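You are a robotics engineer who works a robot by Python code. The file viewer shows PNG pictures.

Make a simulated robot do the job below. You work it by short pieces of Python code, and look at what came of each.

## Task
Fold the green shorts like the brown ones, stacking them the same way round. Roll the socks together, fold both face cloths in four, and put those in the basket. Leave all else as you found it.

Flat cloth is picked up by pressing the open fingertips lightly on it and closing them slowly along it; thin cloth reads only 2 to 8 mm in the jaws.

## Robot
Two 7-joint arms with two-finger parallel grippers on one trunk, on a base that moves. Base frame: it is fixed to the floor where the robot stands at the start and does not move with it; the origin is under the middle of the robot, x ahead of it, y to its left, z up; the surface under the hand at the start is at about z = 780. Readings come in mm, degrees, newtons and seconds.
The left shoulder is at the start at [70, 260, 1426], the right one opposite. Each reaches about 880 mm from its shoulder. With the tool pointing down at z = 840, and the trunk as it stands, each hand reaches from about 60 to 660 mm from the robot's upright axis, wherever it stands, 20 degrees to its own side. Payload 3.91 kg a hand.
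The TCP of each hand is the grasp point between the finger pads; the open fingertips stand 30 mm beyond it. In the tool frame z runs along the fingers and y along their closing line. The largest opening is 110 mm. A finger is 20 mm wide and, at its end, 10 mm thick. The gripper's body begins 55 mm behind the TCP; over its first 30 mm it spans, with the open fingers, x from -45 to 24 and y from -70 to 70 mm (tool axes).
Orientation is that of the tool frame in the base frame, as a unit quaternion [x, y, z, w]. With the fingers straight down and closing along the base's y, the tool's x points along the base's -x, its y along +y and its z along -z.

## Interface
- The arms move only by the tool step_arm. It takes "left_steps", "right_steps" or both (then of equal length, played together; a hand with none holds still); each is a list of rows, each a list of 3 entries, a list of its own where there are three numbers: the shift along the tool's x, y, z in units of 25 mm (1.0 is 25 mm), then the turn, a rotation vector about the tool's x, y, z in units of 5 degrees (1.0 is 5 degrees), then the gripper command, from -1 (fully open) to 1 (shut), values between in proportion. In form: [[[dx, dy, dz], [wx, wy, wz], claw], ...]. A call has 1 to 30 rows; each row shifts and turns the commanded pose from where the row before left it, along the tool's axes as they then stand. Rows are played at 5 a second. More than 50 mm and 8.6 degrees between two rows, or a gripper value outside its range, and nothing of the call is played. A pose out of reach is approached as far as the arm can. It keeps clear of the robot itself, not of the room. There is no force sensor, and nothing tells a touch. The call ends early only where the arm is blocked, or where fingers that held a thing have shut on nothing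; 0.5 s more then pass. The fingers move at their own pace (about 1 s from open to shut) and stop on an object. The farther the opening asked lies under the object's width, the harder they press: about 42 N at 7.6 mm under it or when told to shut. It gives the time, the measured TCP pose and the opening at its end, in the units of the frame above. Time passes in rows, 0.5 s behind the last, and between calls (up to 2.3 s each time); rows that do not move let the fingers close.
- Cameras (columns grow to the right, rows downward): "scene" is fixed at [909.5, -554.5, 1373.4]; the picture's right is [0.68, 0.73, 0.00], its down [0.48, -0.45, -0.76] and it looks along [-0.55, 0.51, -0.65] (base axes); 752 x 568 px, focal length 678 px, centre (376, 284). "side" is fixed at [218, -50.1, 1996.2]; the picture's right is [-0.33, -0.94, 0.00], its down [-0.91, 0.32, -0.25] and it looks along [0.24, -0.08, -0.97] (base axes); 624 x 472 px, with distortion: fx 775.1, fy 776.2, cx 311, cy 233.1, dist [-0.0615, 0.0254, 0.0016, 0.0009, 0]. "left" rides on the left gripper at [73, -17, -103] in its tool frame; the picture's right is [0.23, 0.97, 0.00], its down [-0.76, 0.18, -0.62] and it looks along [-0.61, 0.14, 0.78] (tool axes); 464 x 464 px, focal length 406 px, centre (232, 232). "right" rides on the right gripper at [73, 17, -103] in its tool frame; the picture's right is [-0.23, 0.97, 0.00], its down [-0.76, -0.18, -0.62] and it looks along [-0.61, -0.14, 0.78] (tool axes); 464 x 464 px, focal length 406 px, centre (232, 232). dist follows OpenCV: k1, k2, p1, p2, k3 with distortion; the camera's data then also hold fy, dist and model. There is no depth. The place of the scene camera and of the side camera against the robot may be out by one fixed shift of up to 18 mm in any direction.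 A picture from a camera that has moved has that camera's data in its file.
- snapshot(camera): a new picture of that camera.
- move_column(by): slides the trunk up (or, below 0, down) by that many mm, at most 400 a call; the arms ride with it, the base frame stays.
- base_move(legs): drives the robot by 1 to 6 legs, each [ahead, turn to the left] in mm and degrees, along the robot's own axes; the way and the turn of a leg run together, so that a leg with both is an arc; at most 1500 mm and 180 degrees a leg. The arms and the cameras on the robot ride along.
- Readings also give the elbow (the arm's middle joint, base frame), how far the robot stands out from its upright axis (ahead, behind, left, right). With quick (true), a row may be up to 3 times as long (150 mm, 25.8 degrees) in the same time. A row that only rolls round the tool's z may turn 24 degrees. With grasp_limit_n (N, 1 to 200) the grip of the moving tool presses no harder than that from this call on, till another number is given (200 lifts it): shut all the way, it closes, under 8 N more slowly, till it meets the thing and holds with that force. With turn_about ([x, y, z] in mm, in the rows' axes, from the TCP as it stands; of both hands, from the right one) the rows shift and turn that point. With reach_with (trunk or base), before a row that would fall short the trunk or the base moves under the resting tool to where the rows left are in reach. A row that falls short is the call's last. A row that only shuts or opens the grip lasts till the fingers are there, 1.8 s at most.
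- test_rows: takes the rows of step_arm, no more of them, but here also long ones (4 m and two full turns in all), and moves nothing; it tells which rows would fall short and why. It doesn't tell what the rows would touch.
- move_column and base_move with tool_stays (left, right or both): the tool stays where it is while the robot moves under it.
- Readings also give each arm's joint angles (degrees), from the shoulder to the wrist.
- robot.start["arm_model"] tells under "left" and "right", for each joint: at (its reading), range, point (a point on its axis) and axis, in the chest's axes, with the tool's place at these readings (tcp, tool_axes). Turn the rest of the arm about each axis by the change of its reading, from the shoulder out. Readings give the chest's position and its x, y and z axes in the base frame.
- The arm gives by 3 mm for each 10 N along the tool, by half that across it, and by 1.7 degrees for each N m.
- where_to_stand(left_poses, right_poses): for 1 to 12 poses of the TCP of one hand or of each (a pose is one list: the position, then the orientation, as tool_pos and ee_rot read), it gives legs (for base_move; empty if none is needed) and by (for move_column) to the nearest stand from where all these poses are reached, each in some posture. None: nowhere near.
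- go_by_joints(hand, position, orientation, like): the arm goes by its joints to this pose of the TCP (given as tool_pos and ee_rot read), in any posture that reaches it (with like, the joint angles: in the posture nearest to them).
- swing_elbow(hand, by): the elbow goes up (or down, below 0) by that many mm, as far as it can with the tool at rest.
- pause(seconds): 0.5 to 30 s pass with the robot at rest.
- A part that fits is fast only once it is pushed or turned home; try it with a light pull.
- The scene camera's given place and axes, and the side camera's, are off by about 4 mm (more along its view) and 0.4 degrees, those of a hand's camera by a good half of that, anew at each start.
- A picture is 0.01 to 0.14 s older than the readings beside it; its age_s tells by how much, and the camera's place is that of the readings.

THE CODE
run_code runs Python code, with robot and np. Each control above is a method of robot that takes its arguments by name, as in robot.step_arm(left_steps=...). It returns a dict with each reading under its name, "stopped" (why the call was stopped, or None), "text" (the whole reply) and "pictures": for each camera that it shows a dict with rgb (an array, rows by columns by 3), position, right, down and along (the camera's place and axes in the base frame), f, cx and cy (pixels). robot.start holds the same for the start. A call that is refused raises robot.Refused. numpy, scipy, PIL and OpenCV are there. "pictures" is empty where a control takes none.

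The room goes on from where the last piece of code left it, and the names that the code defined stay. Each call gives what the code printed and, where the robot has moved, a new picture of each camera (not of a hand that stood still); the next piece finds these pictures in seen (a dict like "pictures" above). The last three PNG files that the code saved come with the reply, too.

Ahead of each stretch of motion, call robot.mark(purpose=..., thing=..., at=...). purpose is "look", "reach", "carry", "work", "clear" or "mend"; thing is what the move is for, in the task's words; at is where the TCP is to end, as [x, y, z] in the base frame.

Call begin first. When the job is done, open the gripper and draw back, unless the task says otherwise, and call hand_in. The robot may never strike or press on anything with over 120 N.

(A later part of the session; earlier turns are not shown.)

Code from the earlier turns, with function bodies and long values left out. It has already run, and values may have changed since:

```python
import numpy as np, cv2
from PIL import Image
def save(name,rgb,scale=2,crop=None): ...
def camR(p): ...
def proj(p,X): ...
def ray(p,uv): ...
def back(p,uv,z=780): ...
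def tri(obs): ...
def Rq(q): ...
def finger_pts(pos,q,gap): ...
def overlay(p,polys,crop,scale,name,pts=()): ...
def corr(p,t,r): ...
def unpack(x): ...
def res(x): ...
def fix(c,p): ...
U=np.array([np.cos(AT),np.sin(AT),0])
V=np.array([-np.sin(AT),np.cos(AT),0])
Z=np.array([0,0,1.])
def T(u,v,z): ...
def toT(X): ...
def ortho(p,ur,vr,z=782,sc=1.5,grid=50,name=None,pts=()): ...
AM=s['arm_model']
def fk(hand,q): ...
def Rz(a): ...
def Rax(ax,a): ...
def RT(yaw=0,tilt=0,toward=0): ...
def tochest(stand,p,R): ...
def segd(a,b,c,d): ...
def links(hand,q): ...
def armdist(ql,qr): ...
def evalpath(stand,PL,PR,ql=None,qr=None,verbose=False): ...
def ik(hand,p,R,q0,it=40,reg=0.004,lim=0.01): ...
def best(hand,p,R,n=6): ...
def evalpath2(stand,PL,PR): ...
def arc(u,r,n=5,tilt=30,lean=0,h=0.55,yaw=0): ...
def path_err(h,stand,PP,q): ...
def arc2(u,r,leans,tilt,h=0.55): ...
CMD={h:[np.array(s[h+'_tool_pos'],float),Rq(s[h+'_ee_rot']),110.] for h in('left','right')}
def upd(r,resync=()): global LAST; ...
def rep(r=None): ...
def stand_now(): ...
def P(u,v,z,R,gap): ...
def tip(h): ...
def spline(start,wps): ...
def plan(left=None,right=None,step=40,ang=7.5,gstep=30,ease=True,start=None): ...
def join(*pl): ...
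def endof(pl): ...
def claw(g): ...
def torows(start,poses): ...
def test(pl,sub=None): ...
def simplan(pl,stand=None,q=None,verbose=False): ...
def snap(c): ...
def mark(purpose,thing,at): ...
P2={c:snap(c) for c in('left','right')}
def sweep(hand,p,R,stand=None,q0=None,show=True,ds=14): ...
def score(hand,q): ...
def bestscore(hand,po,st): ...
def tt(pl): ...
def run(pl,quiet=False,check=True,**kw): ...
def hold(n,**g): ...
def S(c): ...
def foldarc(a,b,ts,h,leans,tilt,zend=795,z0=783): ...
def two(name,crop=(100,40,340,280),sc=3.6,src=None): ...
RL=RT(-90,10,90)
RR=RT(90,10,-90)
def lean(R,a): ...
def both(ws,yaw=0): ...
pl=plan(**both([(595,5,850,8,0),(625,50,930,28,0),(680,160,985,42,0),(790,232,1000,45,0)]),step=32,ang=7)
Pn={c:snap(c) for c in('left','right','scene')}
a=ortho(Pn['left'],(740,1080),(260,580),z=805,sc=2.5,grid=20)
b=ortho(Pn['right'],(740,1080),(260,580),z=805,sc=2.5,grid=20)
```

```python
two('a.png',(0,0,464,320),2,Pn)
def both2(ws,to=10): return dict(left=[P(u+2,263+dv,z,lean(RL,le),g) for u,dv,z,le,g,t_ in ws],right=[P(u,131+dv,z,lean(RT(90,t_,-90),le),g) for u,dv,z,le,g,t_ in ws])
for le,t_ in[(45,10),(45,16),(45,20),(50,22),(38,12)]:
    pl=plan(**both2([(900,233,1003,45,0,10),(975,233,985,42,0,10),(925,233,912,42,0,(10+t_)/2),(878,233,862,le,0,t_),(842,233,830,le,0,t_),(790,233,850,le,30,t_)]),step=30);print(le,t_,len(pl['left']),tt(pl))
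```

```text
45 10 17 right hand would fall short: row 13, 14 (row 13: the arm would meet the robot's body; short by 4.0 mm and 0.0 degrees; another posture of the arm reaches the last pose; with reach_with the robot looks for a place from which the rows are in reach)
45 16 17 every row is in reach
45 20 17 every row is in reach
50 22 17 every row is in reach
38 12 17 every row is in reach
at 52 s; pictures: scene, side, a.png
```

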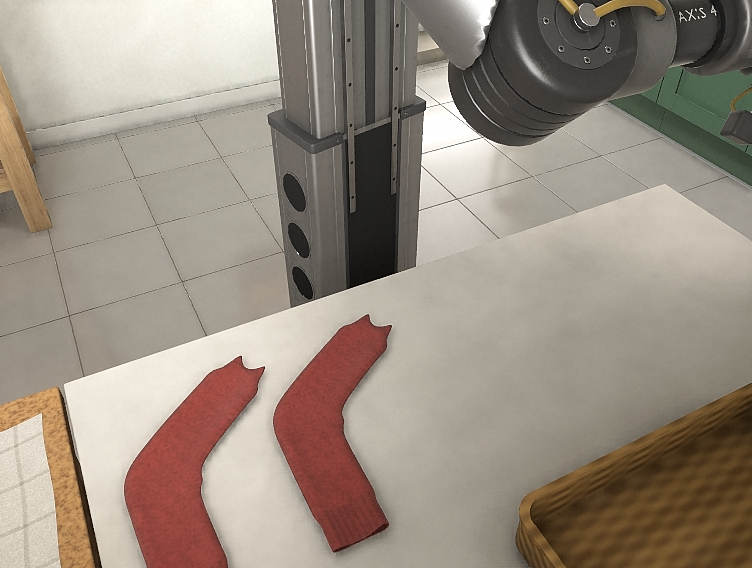

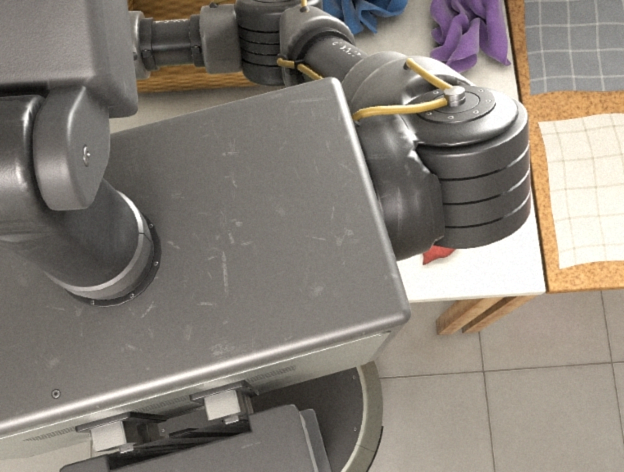

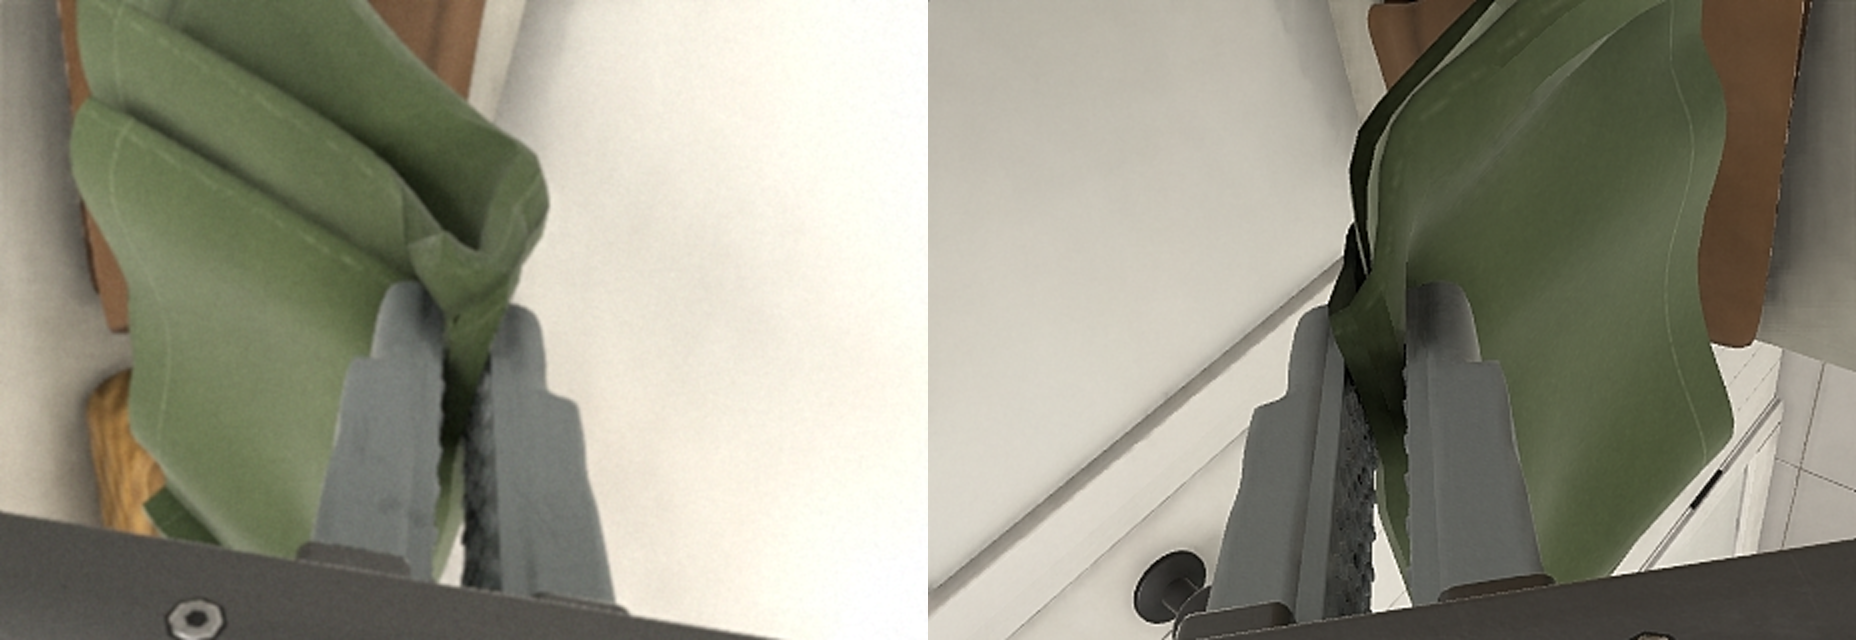

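```python
d=ray(Pn['right'],(120,293));o=Pn['right']['position'];print('wall bracket',toT(o+d*(1065-o@U)/(d@U)).round())
pl=plan(**both2([(910,234,1000,45,0,10),(972,234,980,42,0,10),(928,234,912,42,0,13),(890,234,872,45,0,16)]),step=[35,25,22,22])
mark('carry','green shorts',pl['left'][-1][0])
r=run(pl)
```

```text
wall bracket [1065.  666. 1024.]
left tip(u,v,z) [889.3 495.5 872.7] err [-2.7 -1.5  0.7] angerr 0.1 gap 6.7 q [ 38.  34. -66.  69. -15. -18. -21.] elbow [ 479.  624. 1172.]
right tip(u,v,z) [889.5 364.3 872.1] err [-0.4 -0.7  0.2] angerr 0.3 gap 8.2 q [ 48. -12. -97.  42.  -3. -46.  18.] elbow [ 655.   50. 1180.]
t 54.9 stand [296. 126.] 11.6 chest z 1426.0 stopped None
at 55 s; pictures: scene, right, left, side
```

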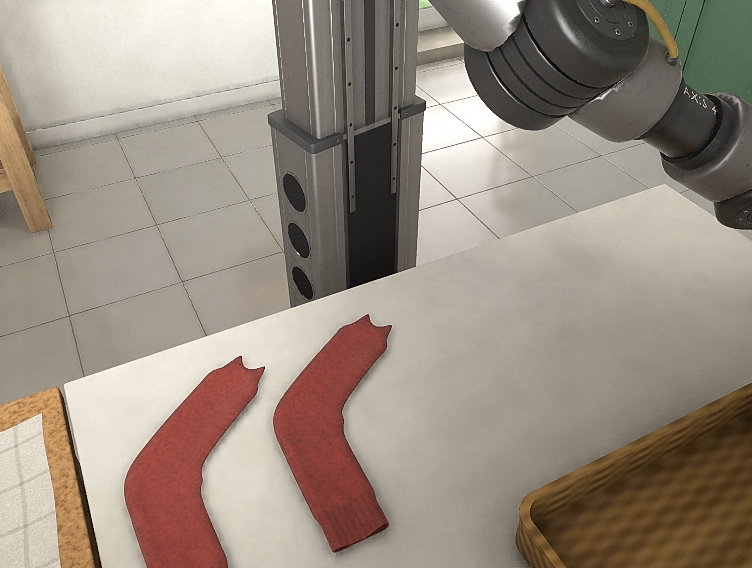

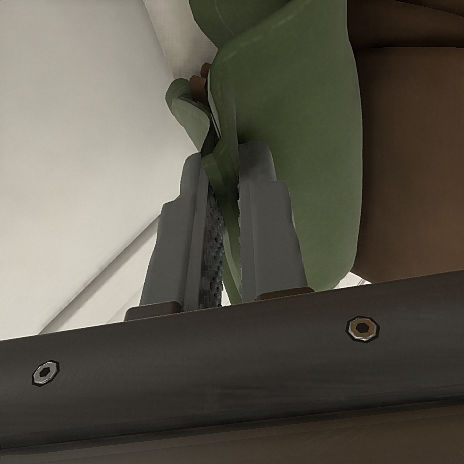

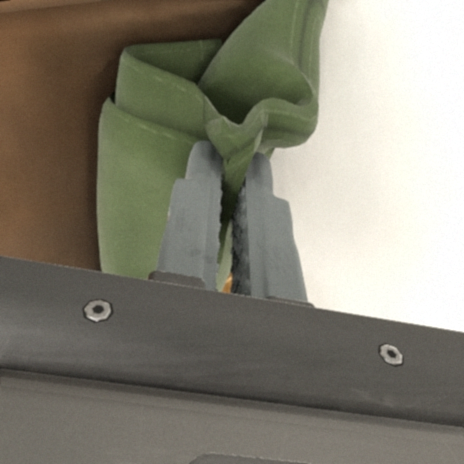

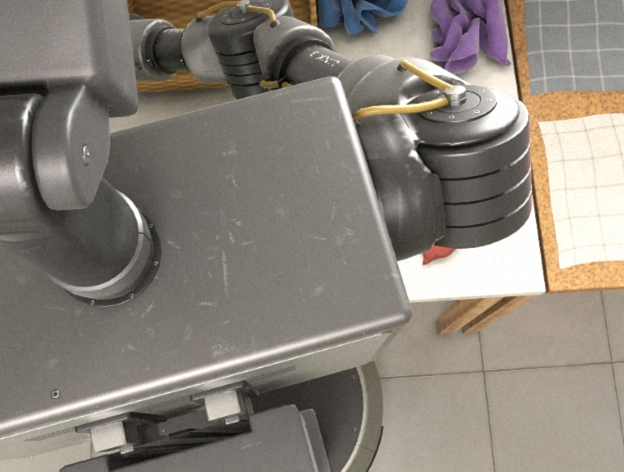

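```python
two('b.png',(0,0,464,320),2)
pl=plan(**both2([(862,234,845,46,0,17),(838,234,828,47,0,18)]),step=18)
mark('carry','green shorts',pl['left'][-1][0])
r=run(pl)
two('a.png',(0,0,464,320),2,{c:snap(c) for c in('left','right')})
```

```text
left tip(u,v,z) [837.4 495.6 828.9] err [-2.5 -1.4  1. ] angerr 0.3 gap 6.7 q [ 30.  35. -67.  71.  -5. -15. -25.] elbow [ 438.  625. 1150.]
right tip(u,v,z) [837.7 364.7 827.7] err [-0.3 -0.4 -0.3] angerr 0.1 gap 8.4 q [  42.  -14. -106.   39.    7.  -45.   18.] elbow [ 619.   54. 1153.]
t 56.3 stand [296. 126.] 11.6 chest z 1426.0 stopped None
at 56 s; pictures: scene, right, left, side, b.png, a.png
```

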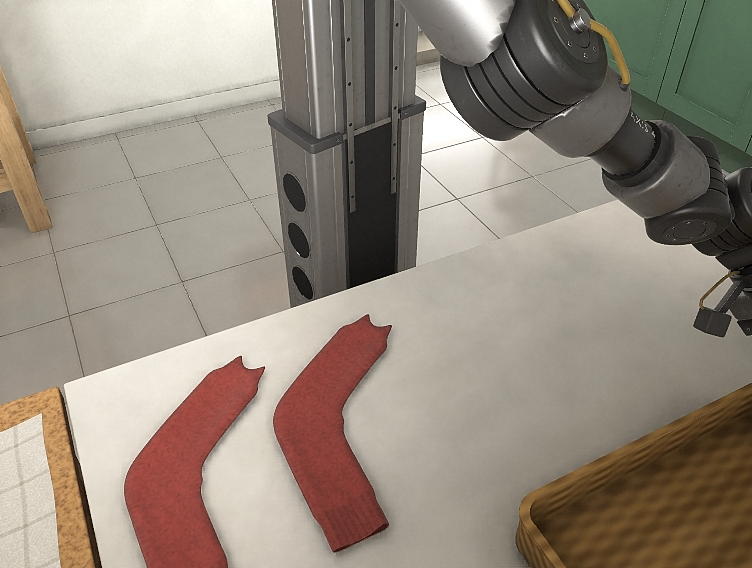

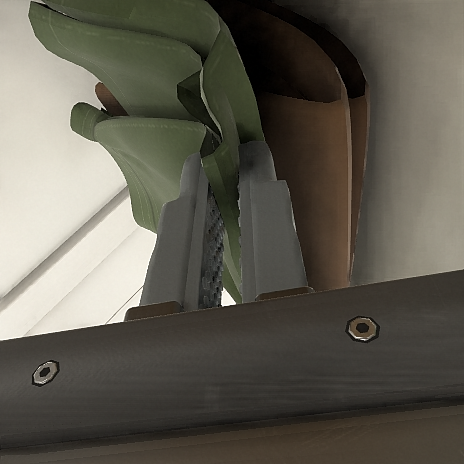

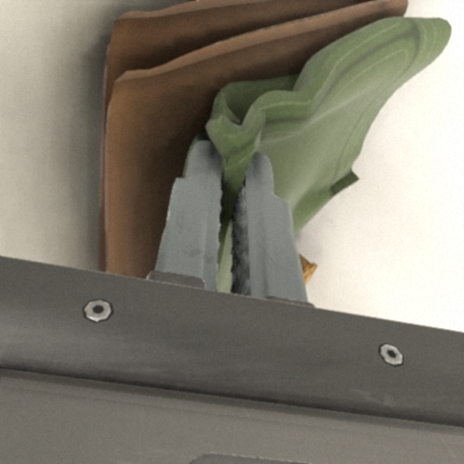

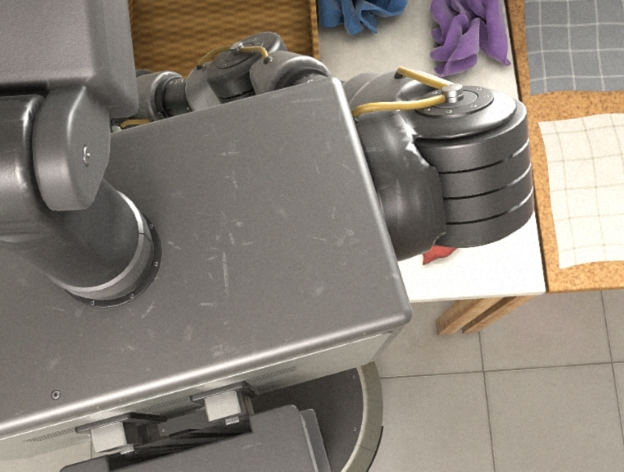

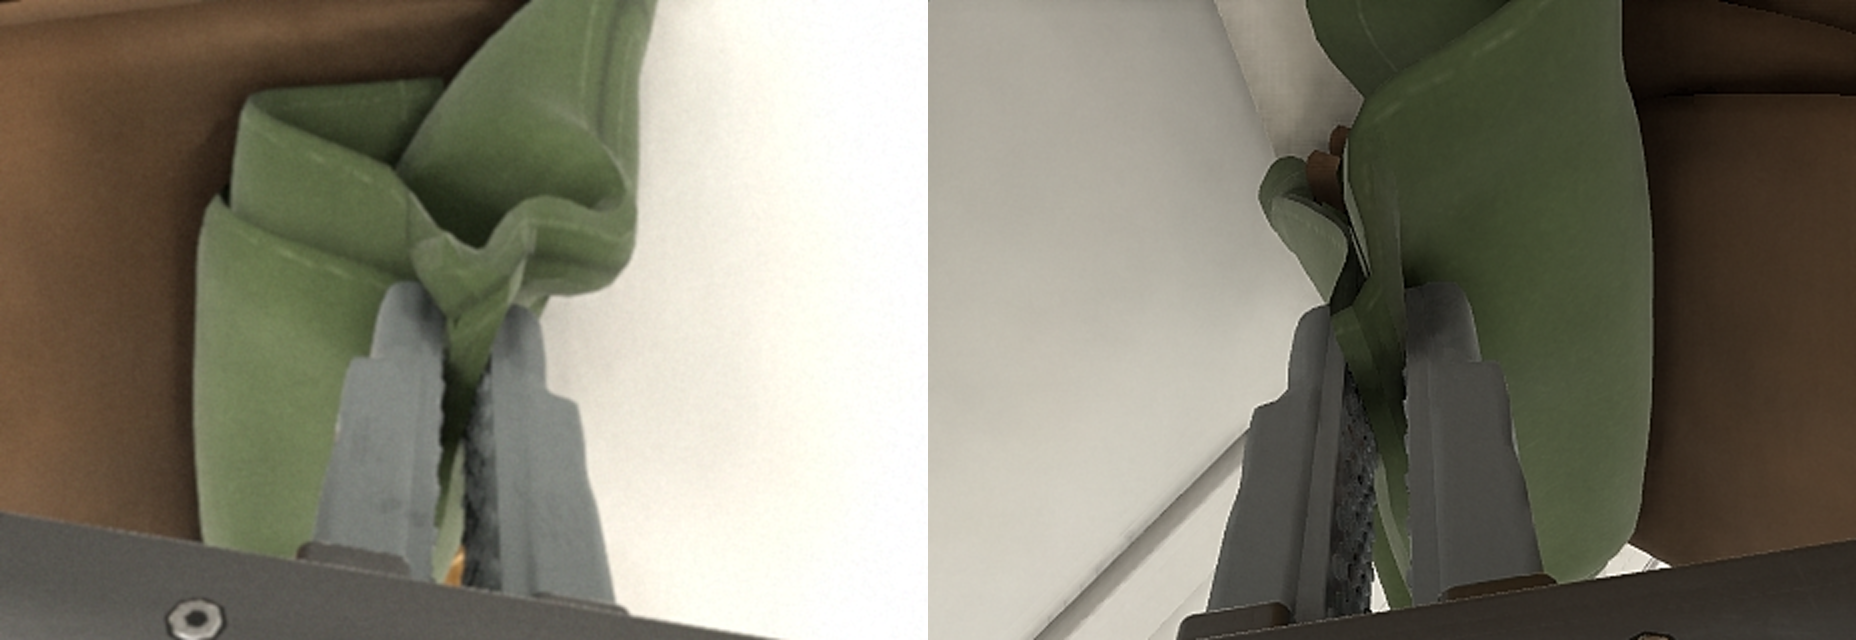

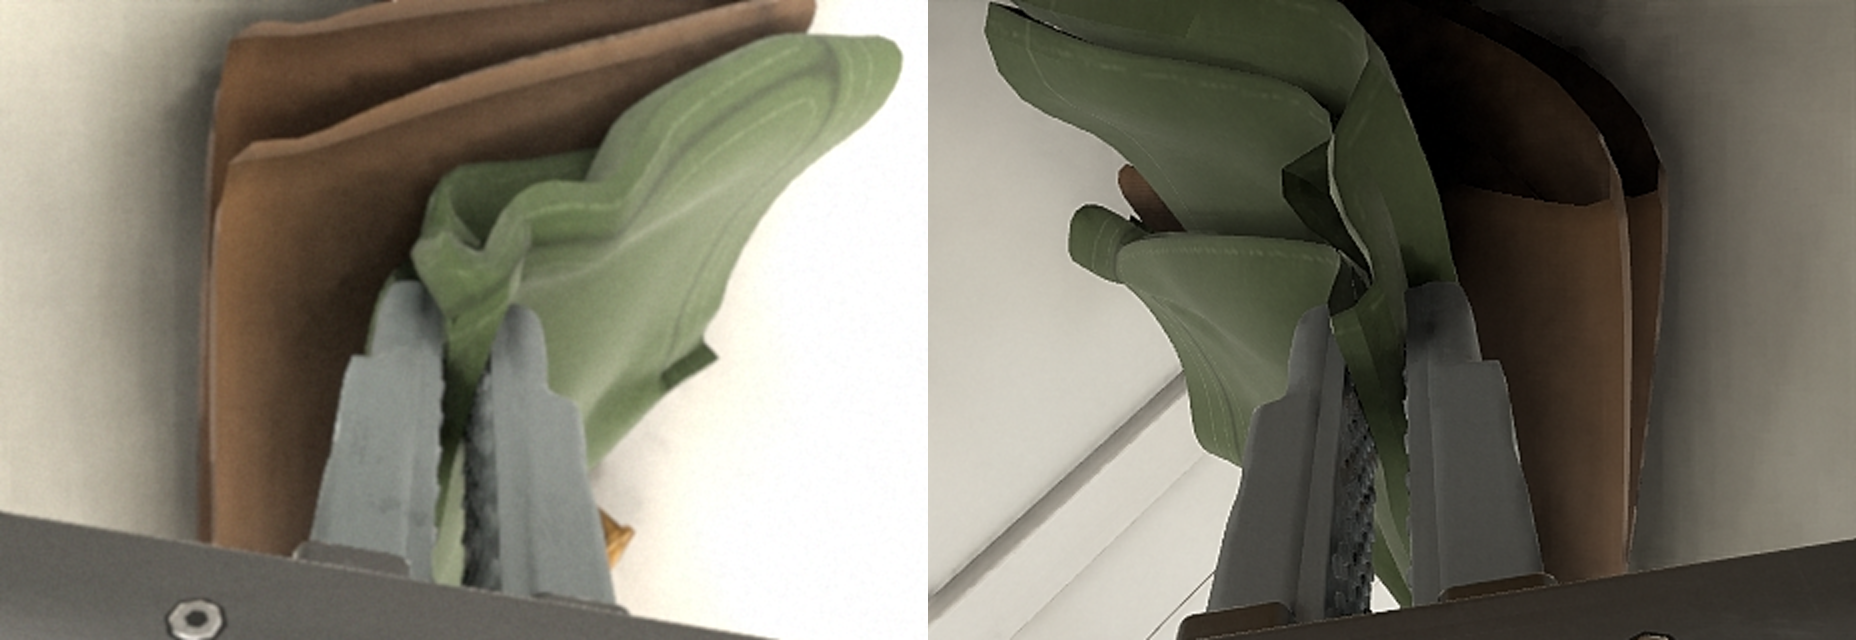

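```python
Pn={c:snap(c) for c in('left','right')}
for z in(800,810,820):
    print(z,'L: green waist',toT(back(Pn['left'],(445,22),z)).round(),'brown waist',toT(back(Pn['left'],(405,8),z)).round(),'brown near corner top',toT(back(Pn['left'],(115,78),z)).round(),'green leg',toT(back(Pn['left'],(222,88),z)).round())
    print(z,'R: green waist',toT(back(Pn['right'],(75,108),z)).round(),'brown waist',toT(back(Pn['right'],(98,85),z)).round(),'hem',toT(back(Pn['right'],(30,8),z)).round(),'brown near corner top',toT(back(Pn['right'],(347,97),z)).round())
X,e=tri([(Pn['right'],np.array((347,97))),(P2['right'],np.array((263,11)))]);print(toT(X),e)
X,e=tri([(Pn['right'],np.array((98,85))),(P2['right'],np.array((301,248)))]);print(toT(X),e)
a=ortho(Pn['left'],(760,1060),(260,580),z=812,sc=2.5,grid=20);b=ortho(Pn['right'],(760,1060),(260,580),z=812,sc=2.5,grid=20)
Image.fromarray(np.hstack([a,b])).save('a.png')
```

```text
800 L: green waist [1093.  503.  800.] brown waist [1004.  523.  800.] brown near corner top [807. 523. 800.] green leg [858. 507. 800.]
800 R: green waist [1100.  470.  800.] brown waist [1008.  411.  800.] hem [1048.  364.  800.] brown near corner top [808. 342. 800.]
810 L: green waist [1057.  512.  810.] brown waist [977. 530. 810.] brown near corner top [800. 530. 810.] green leg [846. 515. 810.]
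810 R: green waist [1059.  445.  810.] brown waist [978. 392. 810.] hem [1013.  352.  810.] brown near corner top [801. 332. 810.]
820 L: green waist [1021.  521.  820.] brown waist [950. 537. 820.] brown near corner top [794. 537. 820.] green leg [834. 524. 820.]
820 R: green waist [1019.  420.  820.] brown waist [948. 374. 820.] hem [979. 339. 820.] brown near corner top [795. 322. 820.]
[806.14651951 337.46545774 804.2189161 ] [array([-2.6, -2. ]), array([ 0.9, -1.4])]
[1000.59973921  403.86432953  803.29577992] [array([-2.2, -1.9]), array([ 1.6, -0.9])]
at 56 s; pictures: a.png
```

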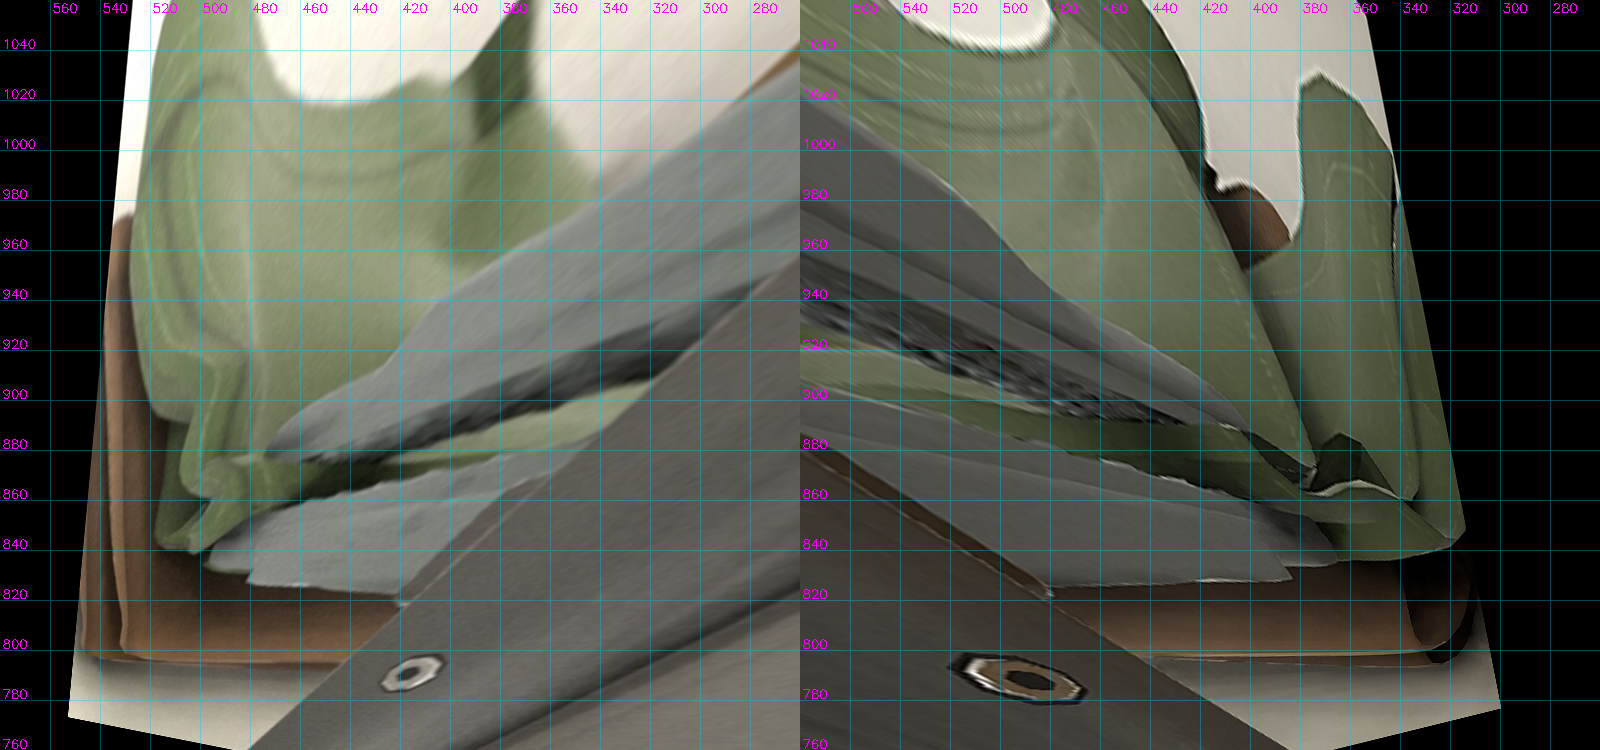

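```python
pl=plan(**both2([(828,236,823,47,0,18)]),step=12)
op=plan(**both2([(822,236,827,47,32,18),(795,236,828,47,32,18),(765,236,836,45,34,18)]),step=14,gstep=11,start=endof(pl),ease=False)
print(tt(join(pl,op)))
mark('clear','green shorts',op['left'][-1][0])
r=run(join(pl,op))
two('a.png',(0,0,464,320),2,{c:snap(c) for c in('left','right')})
```

```text
every row is in reach
left tip(u,v,z) [764.7 497.9 836.7] err [-2.2 -1.1  0.8] angerr 0.3 gap 35.0 q [ 23.  44. -67.  86.  -2. -22. -25.] elbow [ 383.  660. 1160.]
right tip(u,v,z) [765.6 366.1 835.7] err [ 0.4 -0.8 -0.4] angerr 0.4 gap 34.3 q [  41.  -10. -110.   56.   10.  -59.   19.] elbow [ 622.   33. 1142.]
t 58.8 stand [296. 126.] 11.6 chest z 1425.4 stopped None
at 59 s; pictures: scene, right, left, side, a.png
```

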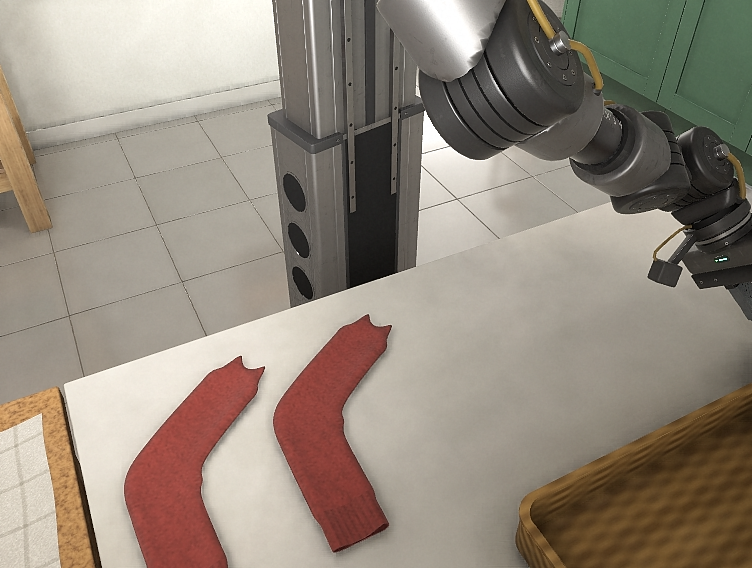

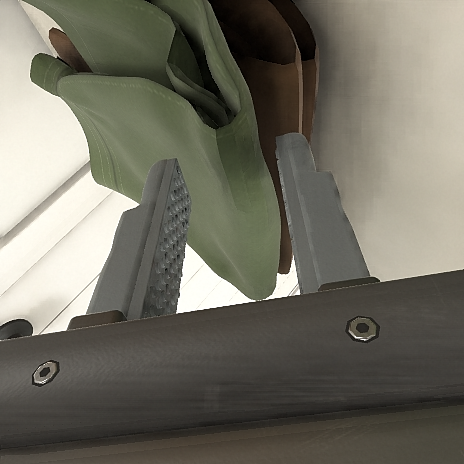

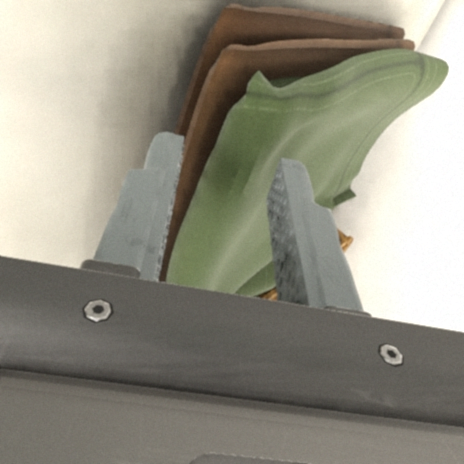

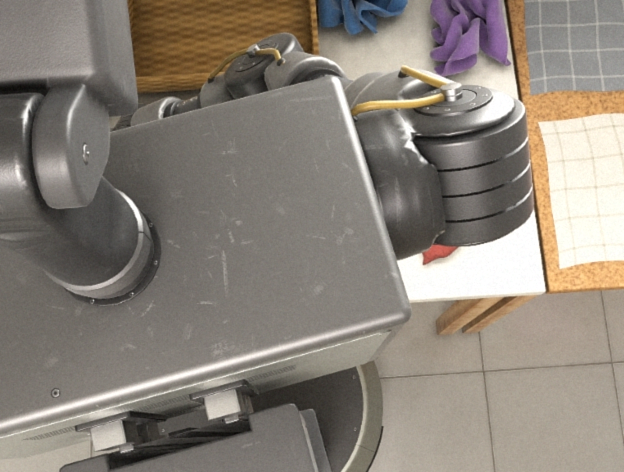

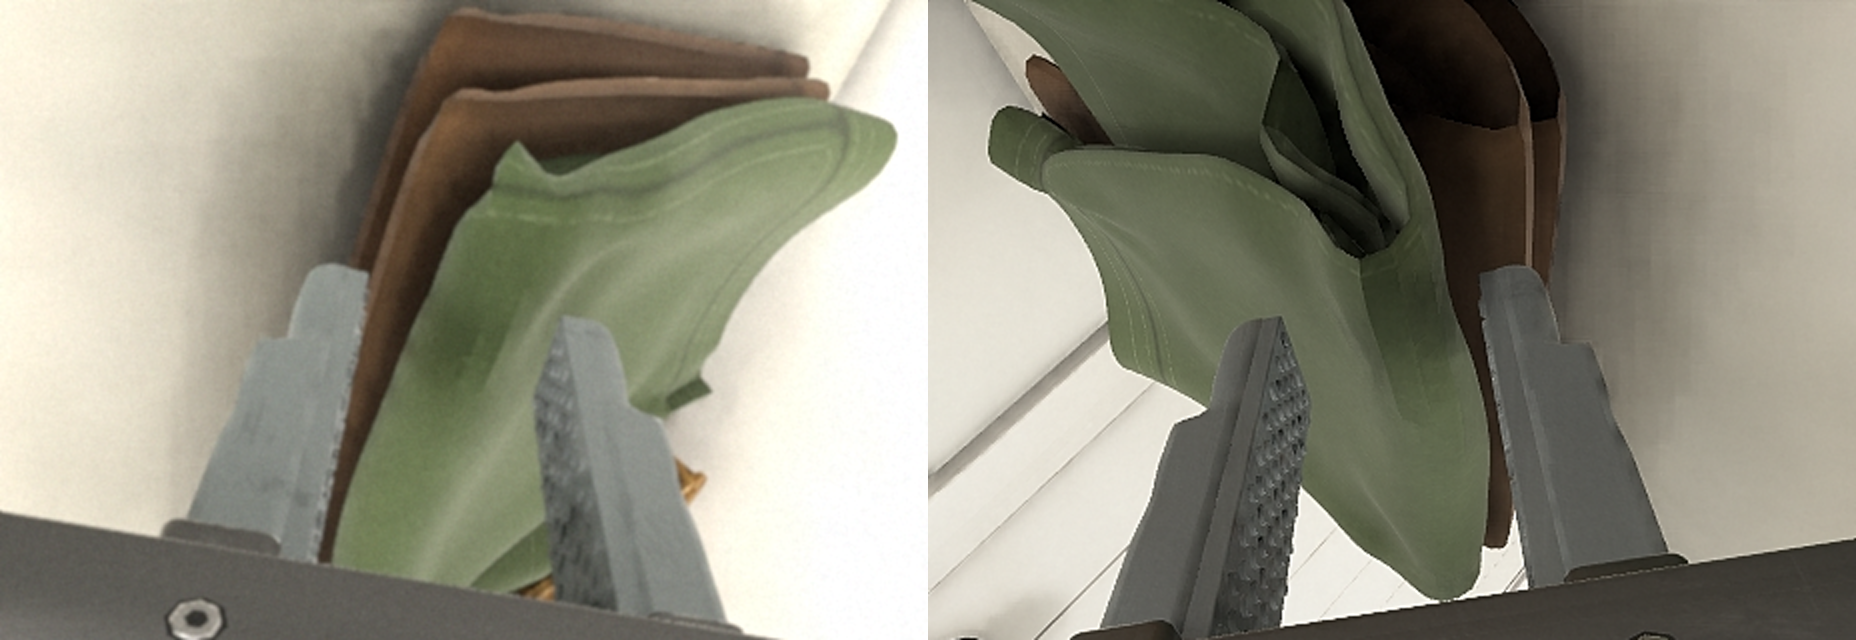

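```python
import copy
def toolR(zdir,xhint):
    z=np.array(zdir,float);z/=np.linalg.norm(z);x=np.array(xhint,float);x=x-z*(x@z);x/=np.linalg.norm(x);return np.stack([x,np.cross(z,x),z],1)
ID=(0,0,15.6,0)  # stand for which table transform is the identity on chest axes
def rollrange(hand,tipc,zdir,seeds=None,show=False):
    old=copy.deepcopy(AM[hand]['range']);AM[hand]['range'][6]=[-900,900];AM[hand]['range'][5]=[-104,104];res=[]
    R=toolR(zdir,[0,0,1] if abs(zdir[2])<.95 else [1,0,0]);p=np.array(tipc)-30*R[:,2]
    try:
        for q0 in seeds or ([60,60,-90,80,0,80,0],[30,30,-40,90,60,30,0],[80,35,-100,80,-60,-5,0]):
            q,e,a,_=ik(hand,p,R,q0,reg=0.001,lim=0.002)
            if e>1.5 or a>.7: continue
            qs=sweep(hand,p,R,ID,q,False,ds=12)
            qs=[x for x in qs if (abs(fk(hand,x)[2][3][1])>170 or fk(hand,x)[2][3][0]>250)]
            if len(qs)>1:
                qs=np.array(qs);res.append((int(np.ptp(qs[:,6])),qs[qs[:,6].argmin()].round().astype(int),qs[qs[:,6].argmax()].round().astype(int),qs))
    finally: AM[hand]['range']=old
    return max(res,key=lambda r:r[0]) if res else None
for tipc in([450,0,-450],[450,-60,-450],[400,0,-350],[520,0,-450]):
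    print(tipc)
    for yaw in(-90,-70,-45,-20):
        for pit in(0,25):
            zd=[np.cos(np.radians(yaw))*np.cos(np.radians(pit)),np.sin(np.radians(yaw))*np.cos(np.radians(pit)),-np.sin(np.radians(pit))]
            o=rollrange('left',tipc,zd);print('  ',yaw,pit,o and o[:3])
```

```text
[450, 0, -450]
   -90 0 (97, array([  23,   10,  -17,   54,  -82,   18, -194]), array([  56,   16, -145,   61,   66,   31,  -97]))
   -90 25 (56, array([  19,   10,  -14,   81,  -82,  -13, -169]), array([  75,   21, -145,   91,   30,   12, -112]))
   -70 0 (81, array([   5,   -5,   14,   73,  -82,   -4, -194]), array([  55,   19, -145,   78,   68,    7, -112]))
   -70 25 (56, array([   4,   -5,    8,   96,  -82,  -32, -171]), array([  71,   23, -145,  101,   39,  -13, -114]))
   -45 0 (67, array([ -12,  -14,   11,   90,  -57,   -2, -198]), array([  46,   16, -141,   85,   81,  -17, -130]))
   -45 25 (59, array([ -13,  -13,    1,  109,  -47,  -38, -185]), array([  62,   17, -145,  108,   62,  -43, -125]))
   -20 0 (43, array([ -21,  -11,  -18,   94,   -6,   11, -197]), array([  23,   12, -109,   84,   82,  -16, -154]))
   -20 25 (34, array([ -18,   -9,  -30,  110,   15,  -29, -200]), array([  33,   14, -112,  105,   82,  -50, -165]))
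[450, -60, -450]
   -90 0 (101, array([  23,    1,  -11,   49,  -82,    8, -197]), array([  56,   10, -145,   59,   64,   26,  -96]))
   -90 25 (64, array([  19,    1,  -11,   77,  -82,  -22, -172]), array([  75,   13, -145,   88,   31,    7, -108]))
   -70 0 (88, array([   6,  -14,   18,   70,  -82,  -13, -200]), array([  54,   12, -144,   75,   65,    2, -112]))
   -70 25 (67, array([   4,  -12,    4,   93,  -76,  -38, -177]), array([  71,   14, -145,   98,   39,  -19, -109]))
   -45 0 (71, array([ -12,  -13,   -3,   88,  -43,    1, -199]), array([  46,    6, -144,   80,   82,  -24, -128]))
   -45 25 (70, array([ -12,  -11,  -15,  106,  -28,  -37, -190]), array([  63,    8, -145,  103,   59,  -50, -119]))
   -20 0 (41, array([ -16,  -10,  -33,   88,   11,   14, -195]), array([  23,    3, -110,   75,   82,  -19, -153]))
   -20 25 (48, array([  72,  -12, -144,  103,   -9,  -93,  -34]), array([  60,  -10, -123,   96,  -82,  -97,   15]))
[400, 0, -350]
   -90 0 (47, array([  10,   10,   -7,   95,  -82,    9, -165]), array([  70,   28, -143,  100,   50,   22, -118]))
   -90 25 (24, array([  19,   17,  -19,  112,  -82,  -10, -140]), array([  87,   27, -145,  115,   26,    0, -116]))
   -70 0 (36, array([  -4,   -5,   11,  108,  -82,   -6, -168]), array([  64,   27, -145,  110,   63,    0, -131]))
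   -70 25 (14, array([   5,    7,   -7,  124,  -82,  -30, -136]), array([  80,   27, -145,  125,   38,  -26, -122]))
   -45 0 (25, array([ -22,  -11,    1,  118,  -51,  -11, -182]), array([  46,   23, -135,  116,   81,  -17, -157]))
   -45 25 (0, array([ -15,   -9,   -5,  132,  -57,  -51, -161]), array([  59,   20, -138,  132,   80,  -51, -160]))
   -20 0 (17, array([ -32,  -11,  -25,  117,   -3,   -2, -201]), array([  16,   15, -101,  114,   82,  -13, -184]))
   -20 25 (1, array([ -21,   -8,  -47,  130,   41,  -41, -219]), array([   5,    6,  -79,  130,   82,  -43, -217]))
[520, 0, -450]
   -90 0 (135, array([  50,    2,  -68,    9,  -75,   67, -203]), array([  40,    2, -113,    9,   75,   66,  -67]))
   -90 25 (76, array([  31,    7,  -14,   60,  -82,  -12, -179]), array([  75,   17, -145,   75,   33,   22, -102]))
   -70 0 (104, array([  17,   -4,   17,   55,  -82,   -7, -201]), array([  56,   15, -145,   62,   68,   10,  -97]))
   -70 25 (74, array([  15,   -7,   13,   80,  -82,  -36, -178]), array([  74,   19, -145,   89,   36,   -5, -103]))
   -45 0 (84, array([  -1,  -14,   13,   80,  -57,   -4, -199]), array([  52,   12, -145,   74,   77,  -20, -114]))
   -45 25 (77, array([  -2,  -11,    0,   99,  -45,  -38, -183]), array([  70,   16, -145,   99,   48,  -39, -106]))
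   -20 0 (55, array([ -11,  -11,  -17,   87,   -5,    9, -195]), array([  35,    9, -119,   74,   82,  -28, -139]))
   -20 25 (79, array([  -9,  -12,  -24,  102,   10,  -32, -197]), array([  62,    5, -145,   96,   73,  -70, -118]))
at 59 s; pictures: none, as the robot has not moved
```

```python
RC=RT(90);RF=RT(34)
def RS(roll,pitch=0,yaw=0):
    "spindle: fingers toward -v, camera up at roll 0; roll>0 carries the top away from the robot"
    z=Rz(yaw)@(-V*np.cos(np.radians(pitch))-Z*np.sin(np.radians(pitch)))
    return Rax(-z,roll)@toolR(z,Z)
def rollr(st,u,v,z,pitch=0,yaw=0):
    pc,Rc=tochest(st,T(u,v,z),RS(0,pitch,yaw));o=rollrange('left',pc,Rc[:,2])
    return o and (o[0],o[1],o[2],'lowest joint',int(min(fk('left',q)[2][3:,2].min() for q in o[3])+st[3]))
for st in[(225,-100,-5,1425),(225,-100,5,1425),(200,-130,0,1425)]:
    PO=[('right',P(717,-297,782,RC,0)),('right',P(715,-151,785,RC,0)),('left',P(505,-200,782,RF,0)),('left',P(508,-42,785,RF,0)),
        ('right',P(700,-160,1000,lean(RC,15),0)),('right',P(700,-160,1200,lean(RC,0),0)),('right',P(700,-160,1200,lean(RC,30),0)),('right',P(700,-160,1200,lean(RC,50),0)),('right',P(760,-120,960,lean(RC,0),0)),('right',P(760,-120,960,lean(RC,-25),0))]
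    print(st,[bestscore(h,po,st) for h,po in PO])
    for u in(680,720):
        for z in(920,960): print('   ',u,z,rollr(st,u,-120,z),rollr(st,u,-120,z,15))
```

```text
(225, -100, -5, 1425) [29, 15, 12, 20, -1, 22, 17, 1, 3, -32]
    680 920 (134, array([  30,    9,  -25,   26,  -82,   29, -213]), array([  41,   10, -145,   30,   80,   30,  -78]), 'lowest joint', 912) (85, array([  17,    7,   -4,   59,  -82,   -6, -193]), array([  60,   20, -145,   71,   48,   21, -108]), 'lowest joint', 962)
    680 960 (100, array([  20,   10,  -11,   53,  -82,   16, -197]), array([  53,   18, -145,   60,   69,   28,  -97]), 'lowest joint', 959) (70, array([  15,    8,   -5,   72,  -82,   -6, -182]), array([  66,   23, -145,   82,   45,   18, -111]), 'lowest joint', 1002)
    720 920 (119, array([  43,    5,  -66,   12,  -67,   67, -201]), array([  34,    5, -107,   11,   67,   67,  -82]), 'lowest joint', 909) (100, array([  26,    6,   -3,   44,  -82,   -6, -200]), array([  59,   18, -145,   61,   51,   26, -100]), 'lowest joint', 962)
    720 960 (123, array([  31,   10,  -19,   34,  -82,   23, -204]), array([  50,   13, -145,   41,   76,   30,  -81]), 'lowest joint', 953) (82, array([  23,    8,   -6,   61,  -82,   -5, -186]), array([  66,   21, -145,   73,   47,   22, -104]), 'lowest joint', 1002)
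(225, -100, 5, 1425) [31, 26, 2, 20, -4, 21, 10, -25, -2, 0]
    680 920 (113, array([  43,   -4,  -76,    9,  -63,   70, -198]), array([  35,   -2, -113,   11,   63,   68,  -85]), 'lowest joint', 913) (100, array([  27,    0,  -10,   40,  -82,   -9, -202]), array([  60,    9, -145,   60,   46,   28, -102]), 'lowest joint', 962)
    680 960 (122, array([  34,    2,  -29,   29,  -82,   24, -206]), array([  51,    6, -145,   42,   70,   34,  -84]), 'lowest joint', 955) (82, array([  25,    2,  -15,   58,  -82,   -6, -187]), array([  66,   11, -145,   72,   43,   23, -105]), 'lowest joint', 1002)
    720 920 (61, array([  45,   -4,  -86,   10,  -35,   77, -169]), array([  38,   -5, -100,    7,   34,   79, -108]), 'lowest joint', 919) (116, array([  48,   -4,  -48,    6,  -74,   31, -208]), array([  57,    5, -145,   44,   51,   34,  -91]), 'lowest joint', 962)
    720 960 (118, array([  49,   -4,  -75,    8,  -65,   70, -195]), array([  39,   -4, -111,    7,   65,   71,  -77]), 'lowest joint', 943) (99, array([  33,    0,  -13,   41,  -82,   -6, -196]), array([  65,    9, -145,   60,   45,   29,  -97]), 'lowest joint', 1002)
(200, -130, 0, 1425) [32, 14, 11, 20, 0, 21, 18, 2, 4, -6]
    680 920 (114, array([  44,    3,  -76,   10,  -64,   75, -198]), array([  34,    1, -101,    7,   63,   77,  -84]), 'lowest joint', 911) (99, array([  28,    7,  -12,   42,  -82,   -1, -200]), array([  60,   16, -145,   60,   50,   29, -100]), 'lowest joint', 962)
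    680 960 (126, array([  35,   10,  -32,   32,  -81,   32, -204]), array([  49,   11, -145,   36,   78,   34,  -77]), 'lowest joint', 950) (81, array([  25,   10,  -14,   59,  -81,    1, -186]), array([  66,   19, -145,   72,   46,   26, -104]), 'lowest joint', 1002)
    720 920 (64, array([  45,    1,  -85,    8,  -36,   82, -170]), array([  38,    3,  -97,   12,   36,   79, -106]), 'lowest joint', 919) (119, array([  48,    3,  -49,    8,  -76,   36, -207]), array([  56,   12, -145,   42,   56,   35,  -87]), 'lowest joint', 962)
    720 960 (119, array([  50,    1,  -78,    7,  -66,   77, -196]), array([  39,    3, -106,   10,   67,   73,  -76]), 'lowest joint', 942) (98, array([  34,    8,  -15,   42,  -82,    2, -194]), array([  65,   16, -144,   60,   49,   31,  -96]), 'lowest joint', 1002)
at 59 s; pictures: none, as the robot has not moved
```

```python
pl=plan(left=[P(735,470,885,lean(RT(-55,6,90),35),40),P(700,415,935,lean(RT(-8),18),40)],right=[P(755,290,895,lean(RT(92,12,-90),32),44),P(790,160,925,lean(RT(98,5,-90),14),48)],step=45,ang=8)
print(tt(pl));mark('clear','green shorts',pl['left'][-1][0])
r=run(pl)
Pn={c:snap(c) for c in('left','side')}
a=ortho(Pn['left'],(760,1060),(260,580),z=820,sc=2.5,grid=20);b=ortho(Pn['side'],(760,1060),(260,580),z=820,sc=2.5,grid=20)
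Image.fromarray(np.hstack([a,b])).save('a.png');save('b.png',Pn['left']['rgb'],2.5,(0,0,464,320))
```

```text
every row is in reach
left tip(u,v,z) [697.4 413.9 936.1] err [-2.6 -1.2  1.1] angerr 0.2 gap 41.0 q [ 45.  34. -69. 110. -83. -51. 133.] elbow [ 507.  631. 1201.]
right tip(u,v,z) [788.8 159.5 924.3] err [-1.3 -0.7 -0.7] angerr 0.4 gap 47.3 q [ 13.  -7. -15.  96. -45. -97. -27.] elbow [ 512.  -38. 1066.]
t 61.9 stand [296. 126.] 11.6 chest z 1425.6 stopped None
at 62 s; pictures: scene, right, left, side, a.png, b.png
```

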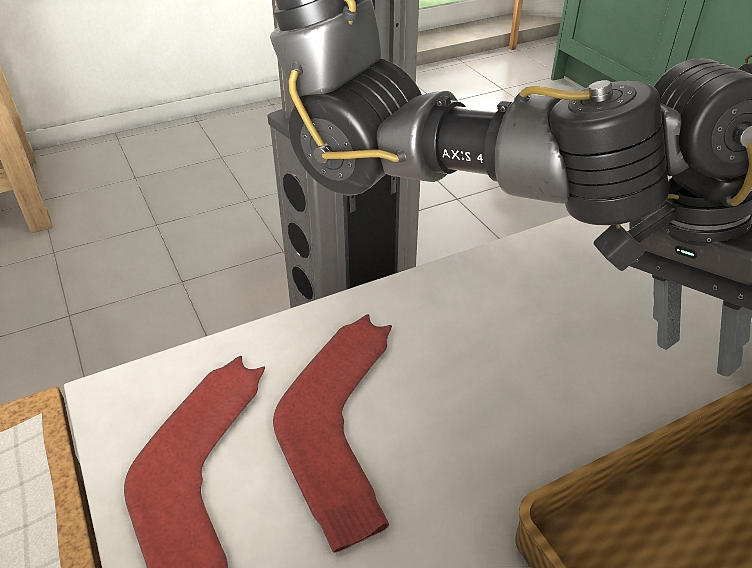

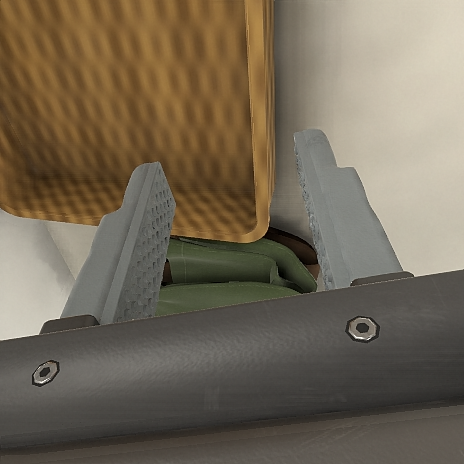

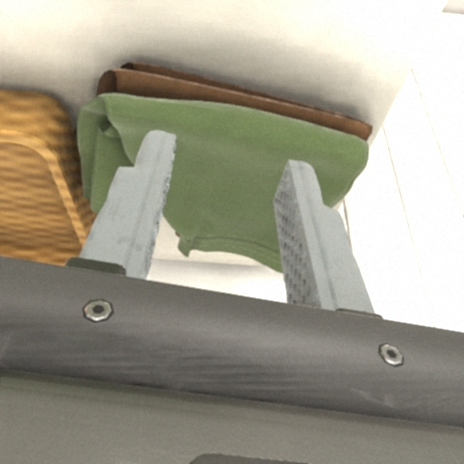

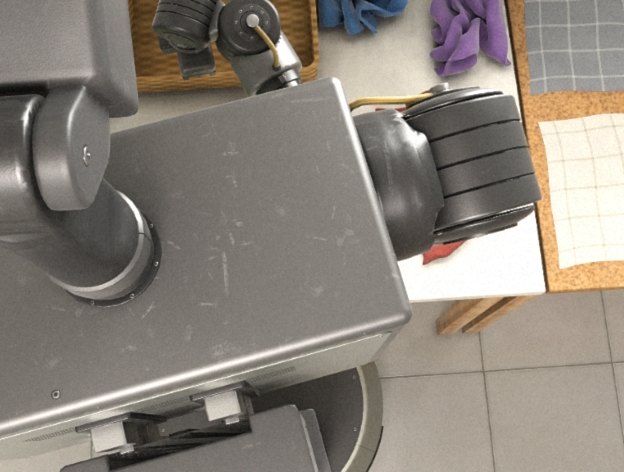

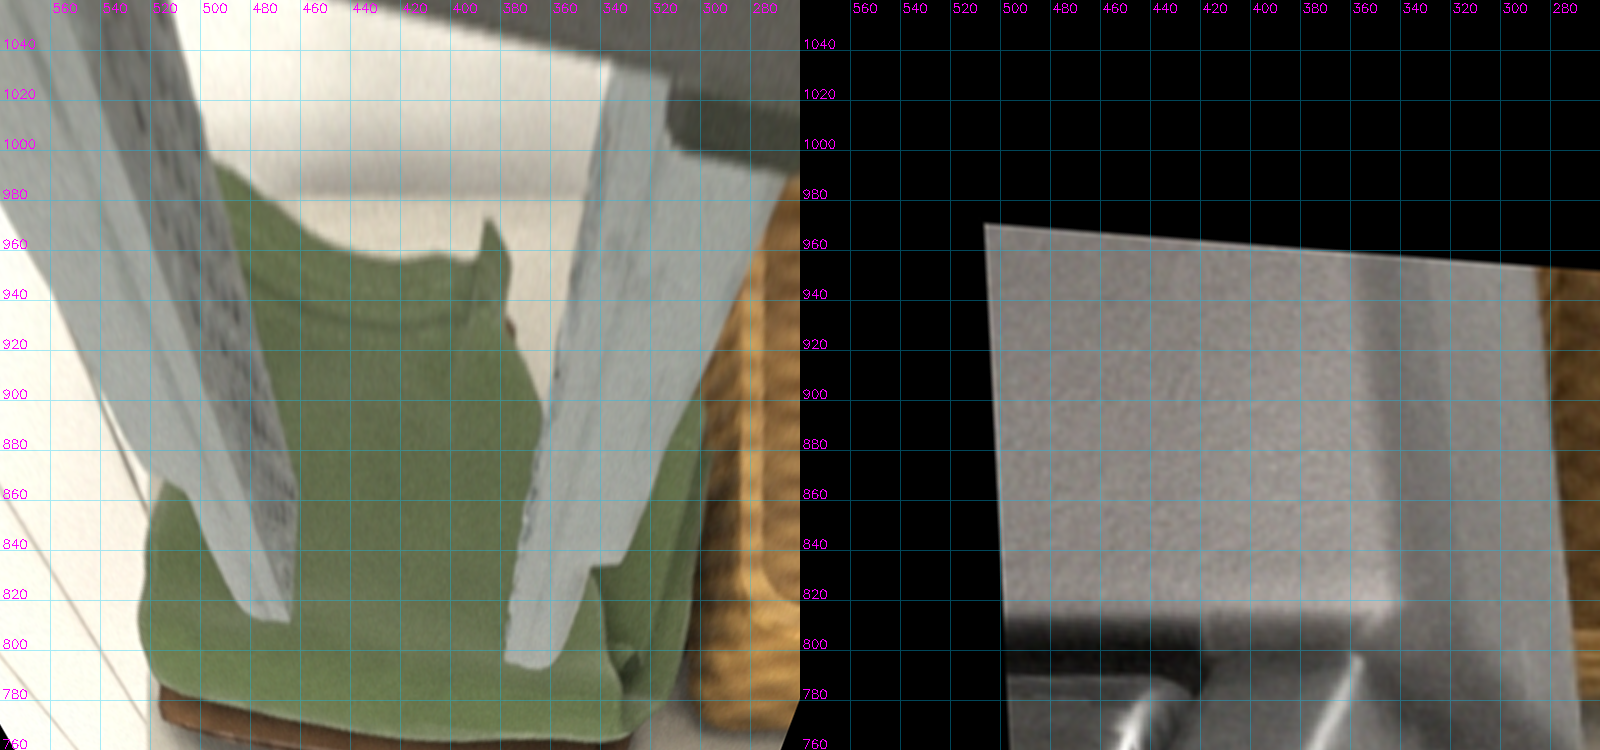

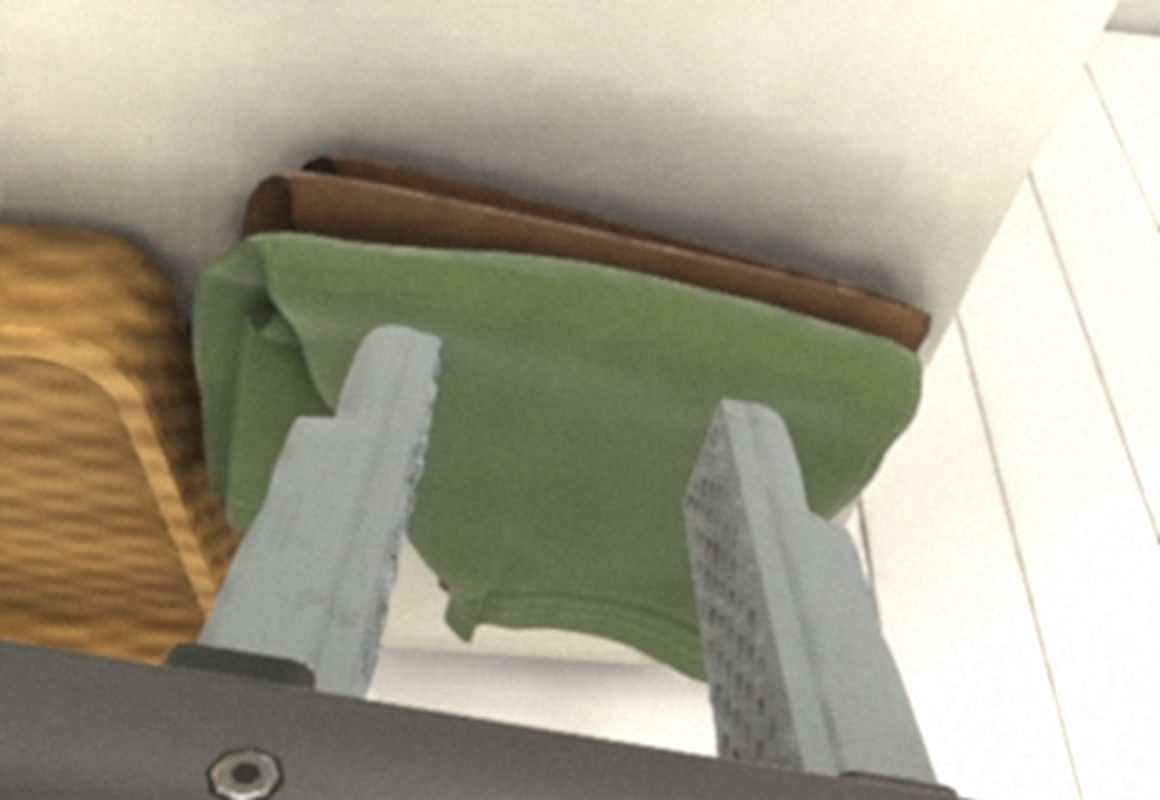

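```python
PL3=Pn['left']
for nm,uv,z in[('brown top near right',(116,70),803),('brown top near left',(371,128),801),('brown low near right',(130,64),786),('green fold right',(102,95),815),('green fold left',(366,142),815),('green waist right',(190,252),828),('green waist mid',(230,252),820),('table left edge',(412,65),779),('table far',(200,263),779),('basket',(30,90),782)]:
    print(nm,toT(back(PL3,uv,z)).round())
ortho(PL3,(740,1060),(260,580),z=800,sc=2.5,grid=20,name='a.png');
```

```text
brown top near right [759. 338. 803.]
brown top near left [791. 525. 801.]
brown low near right [765. 344. 786.]
green fold right [770. 329. 815.]
green fold left [792. 519. 815.]
green waist right [949. 390. 828.]
green waist mid [957. 431. 820.]
table left edge [750. 543. 779.]
table far [1060.  399.  779.]
basket [799. 263. 782.]
at 62 s; pictures: a.png
```

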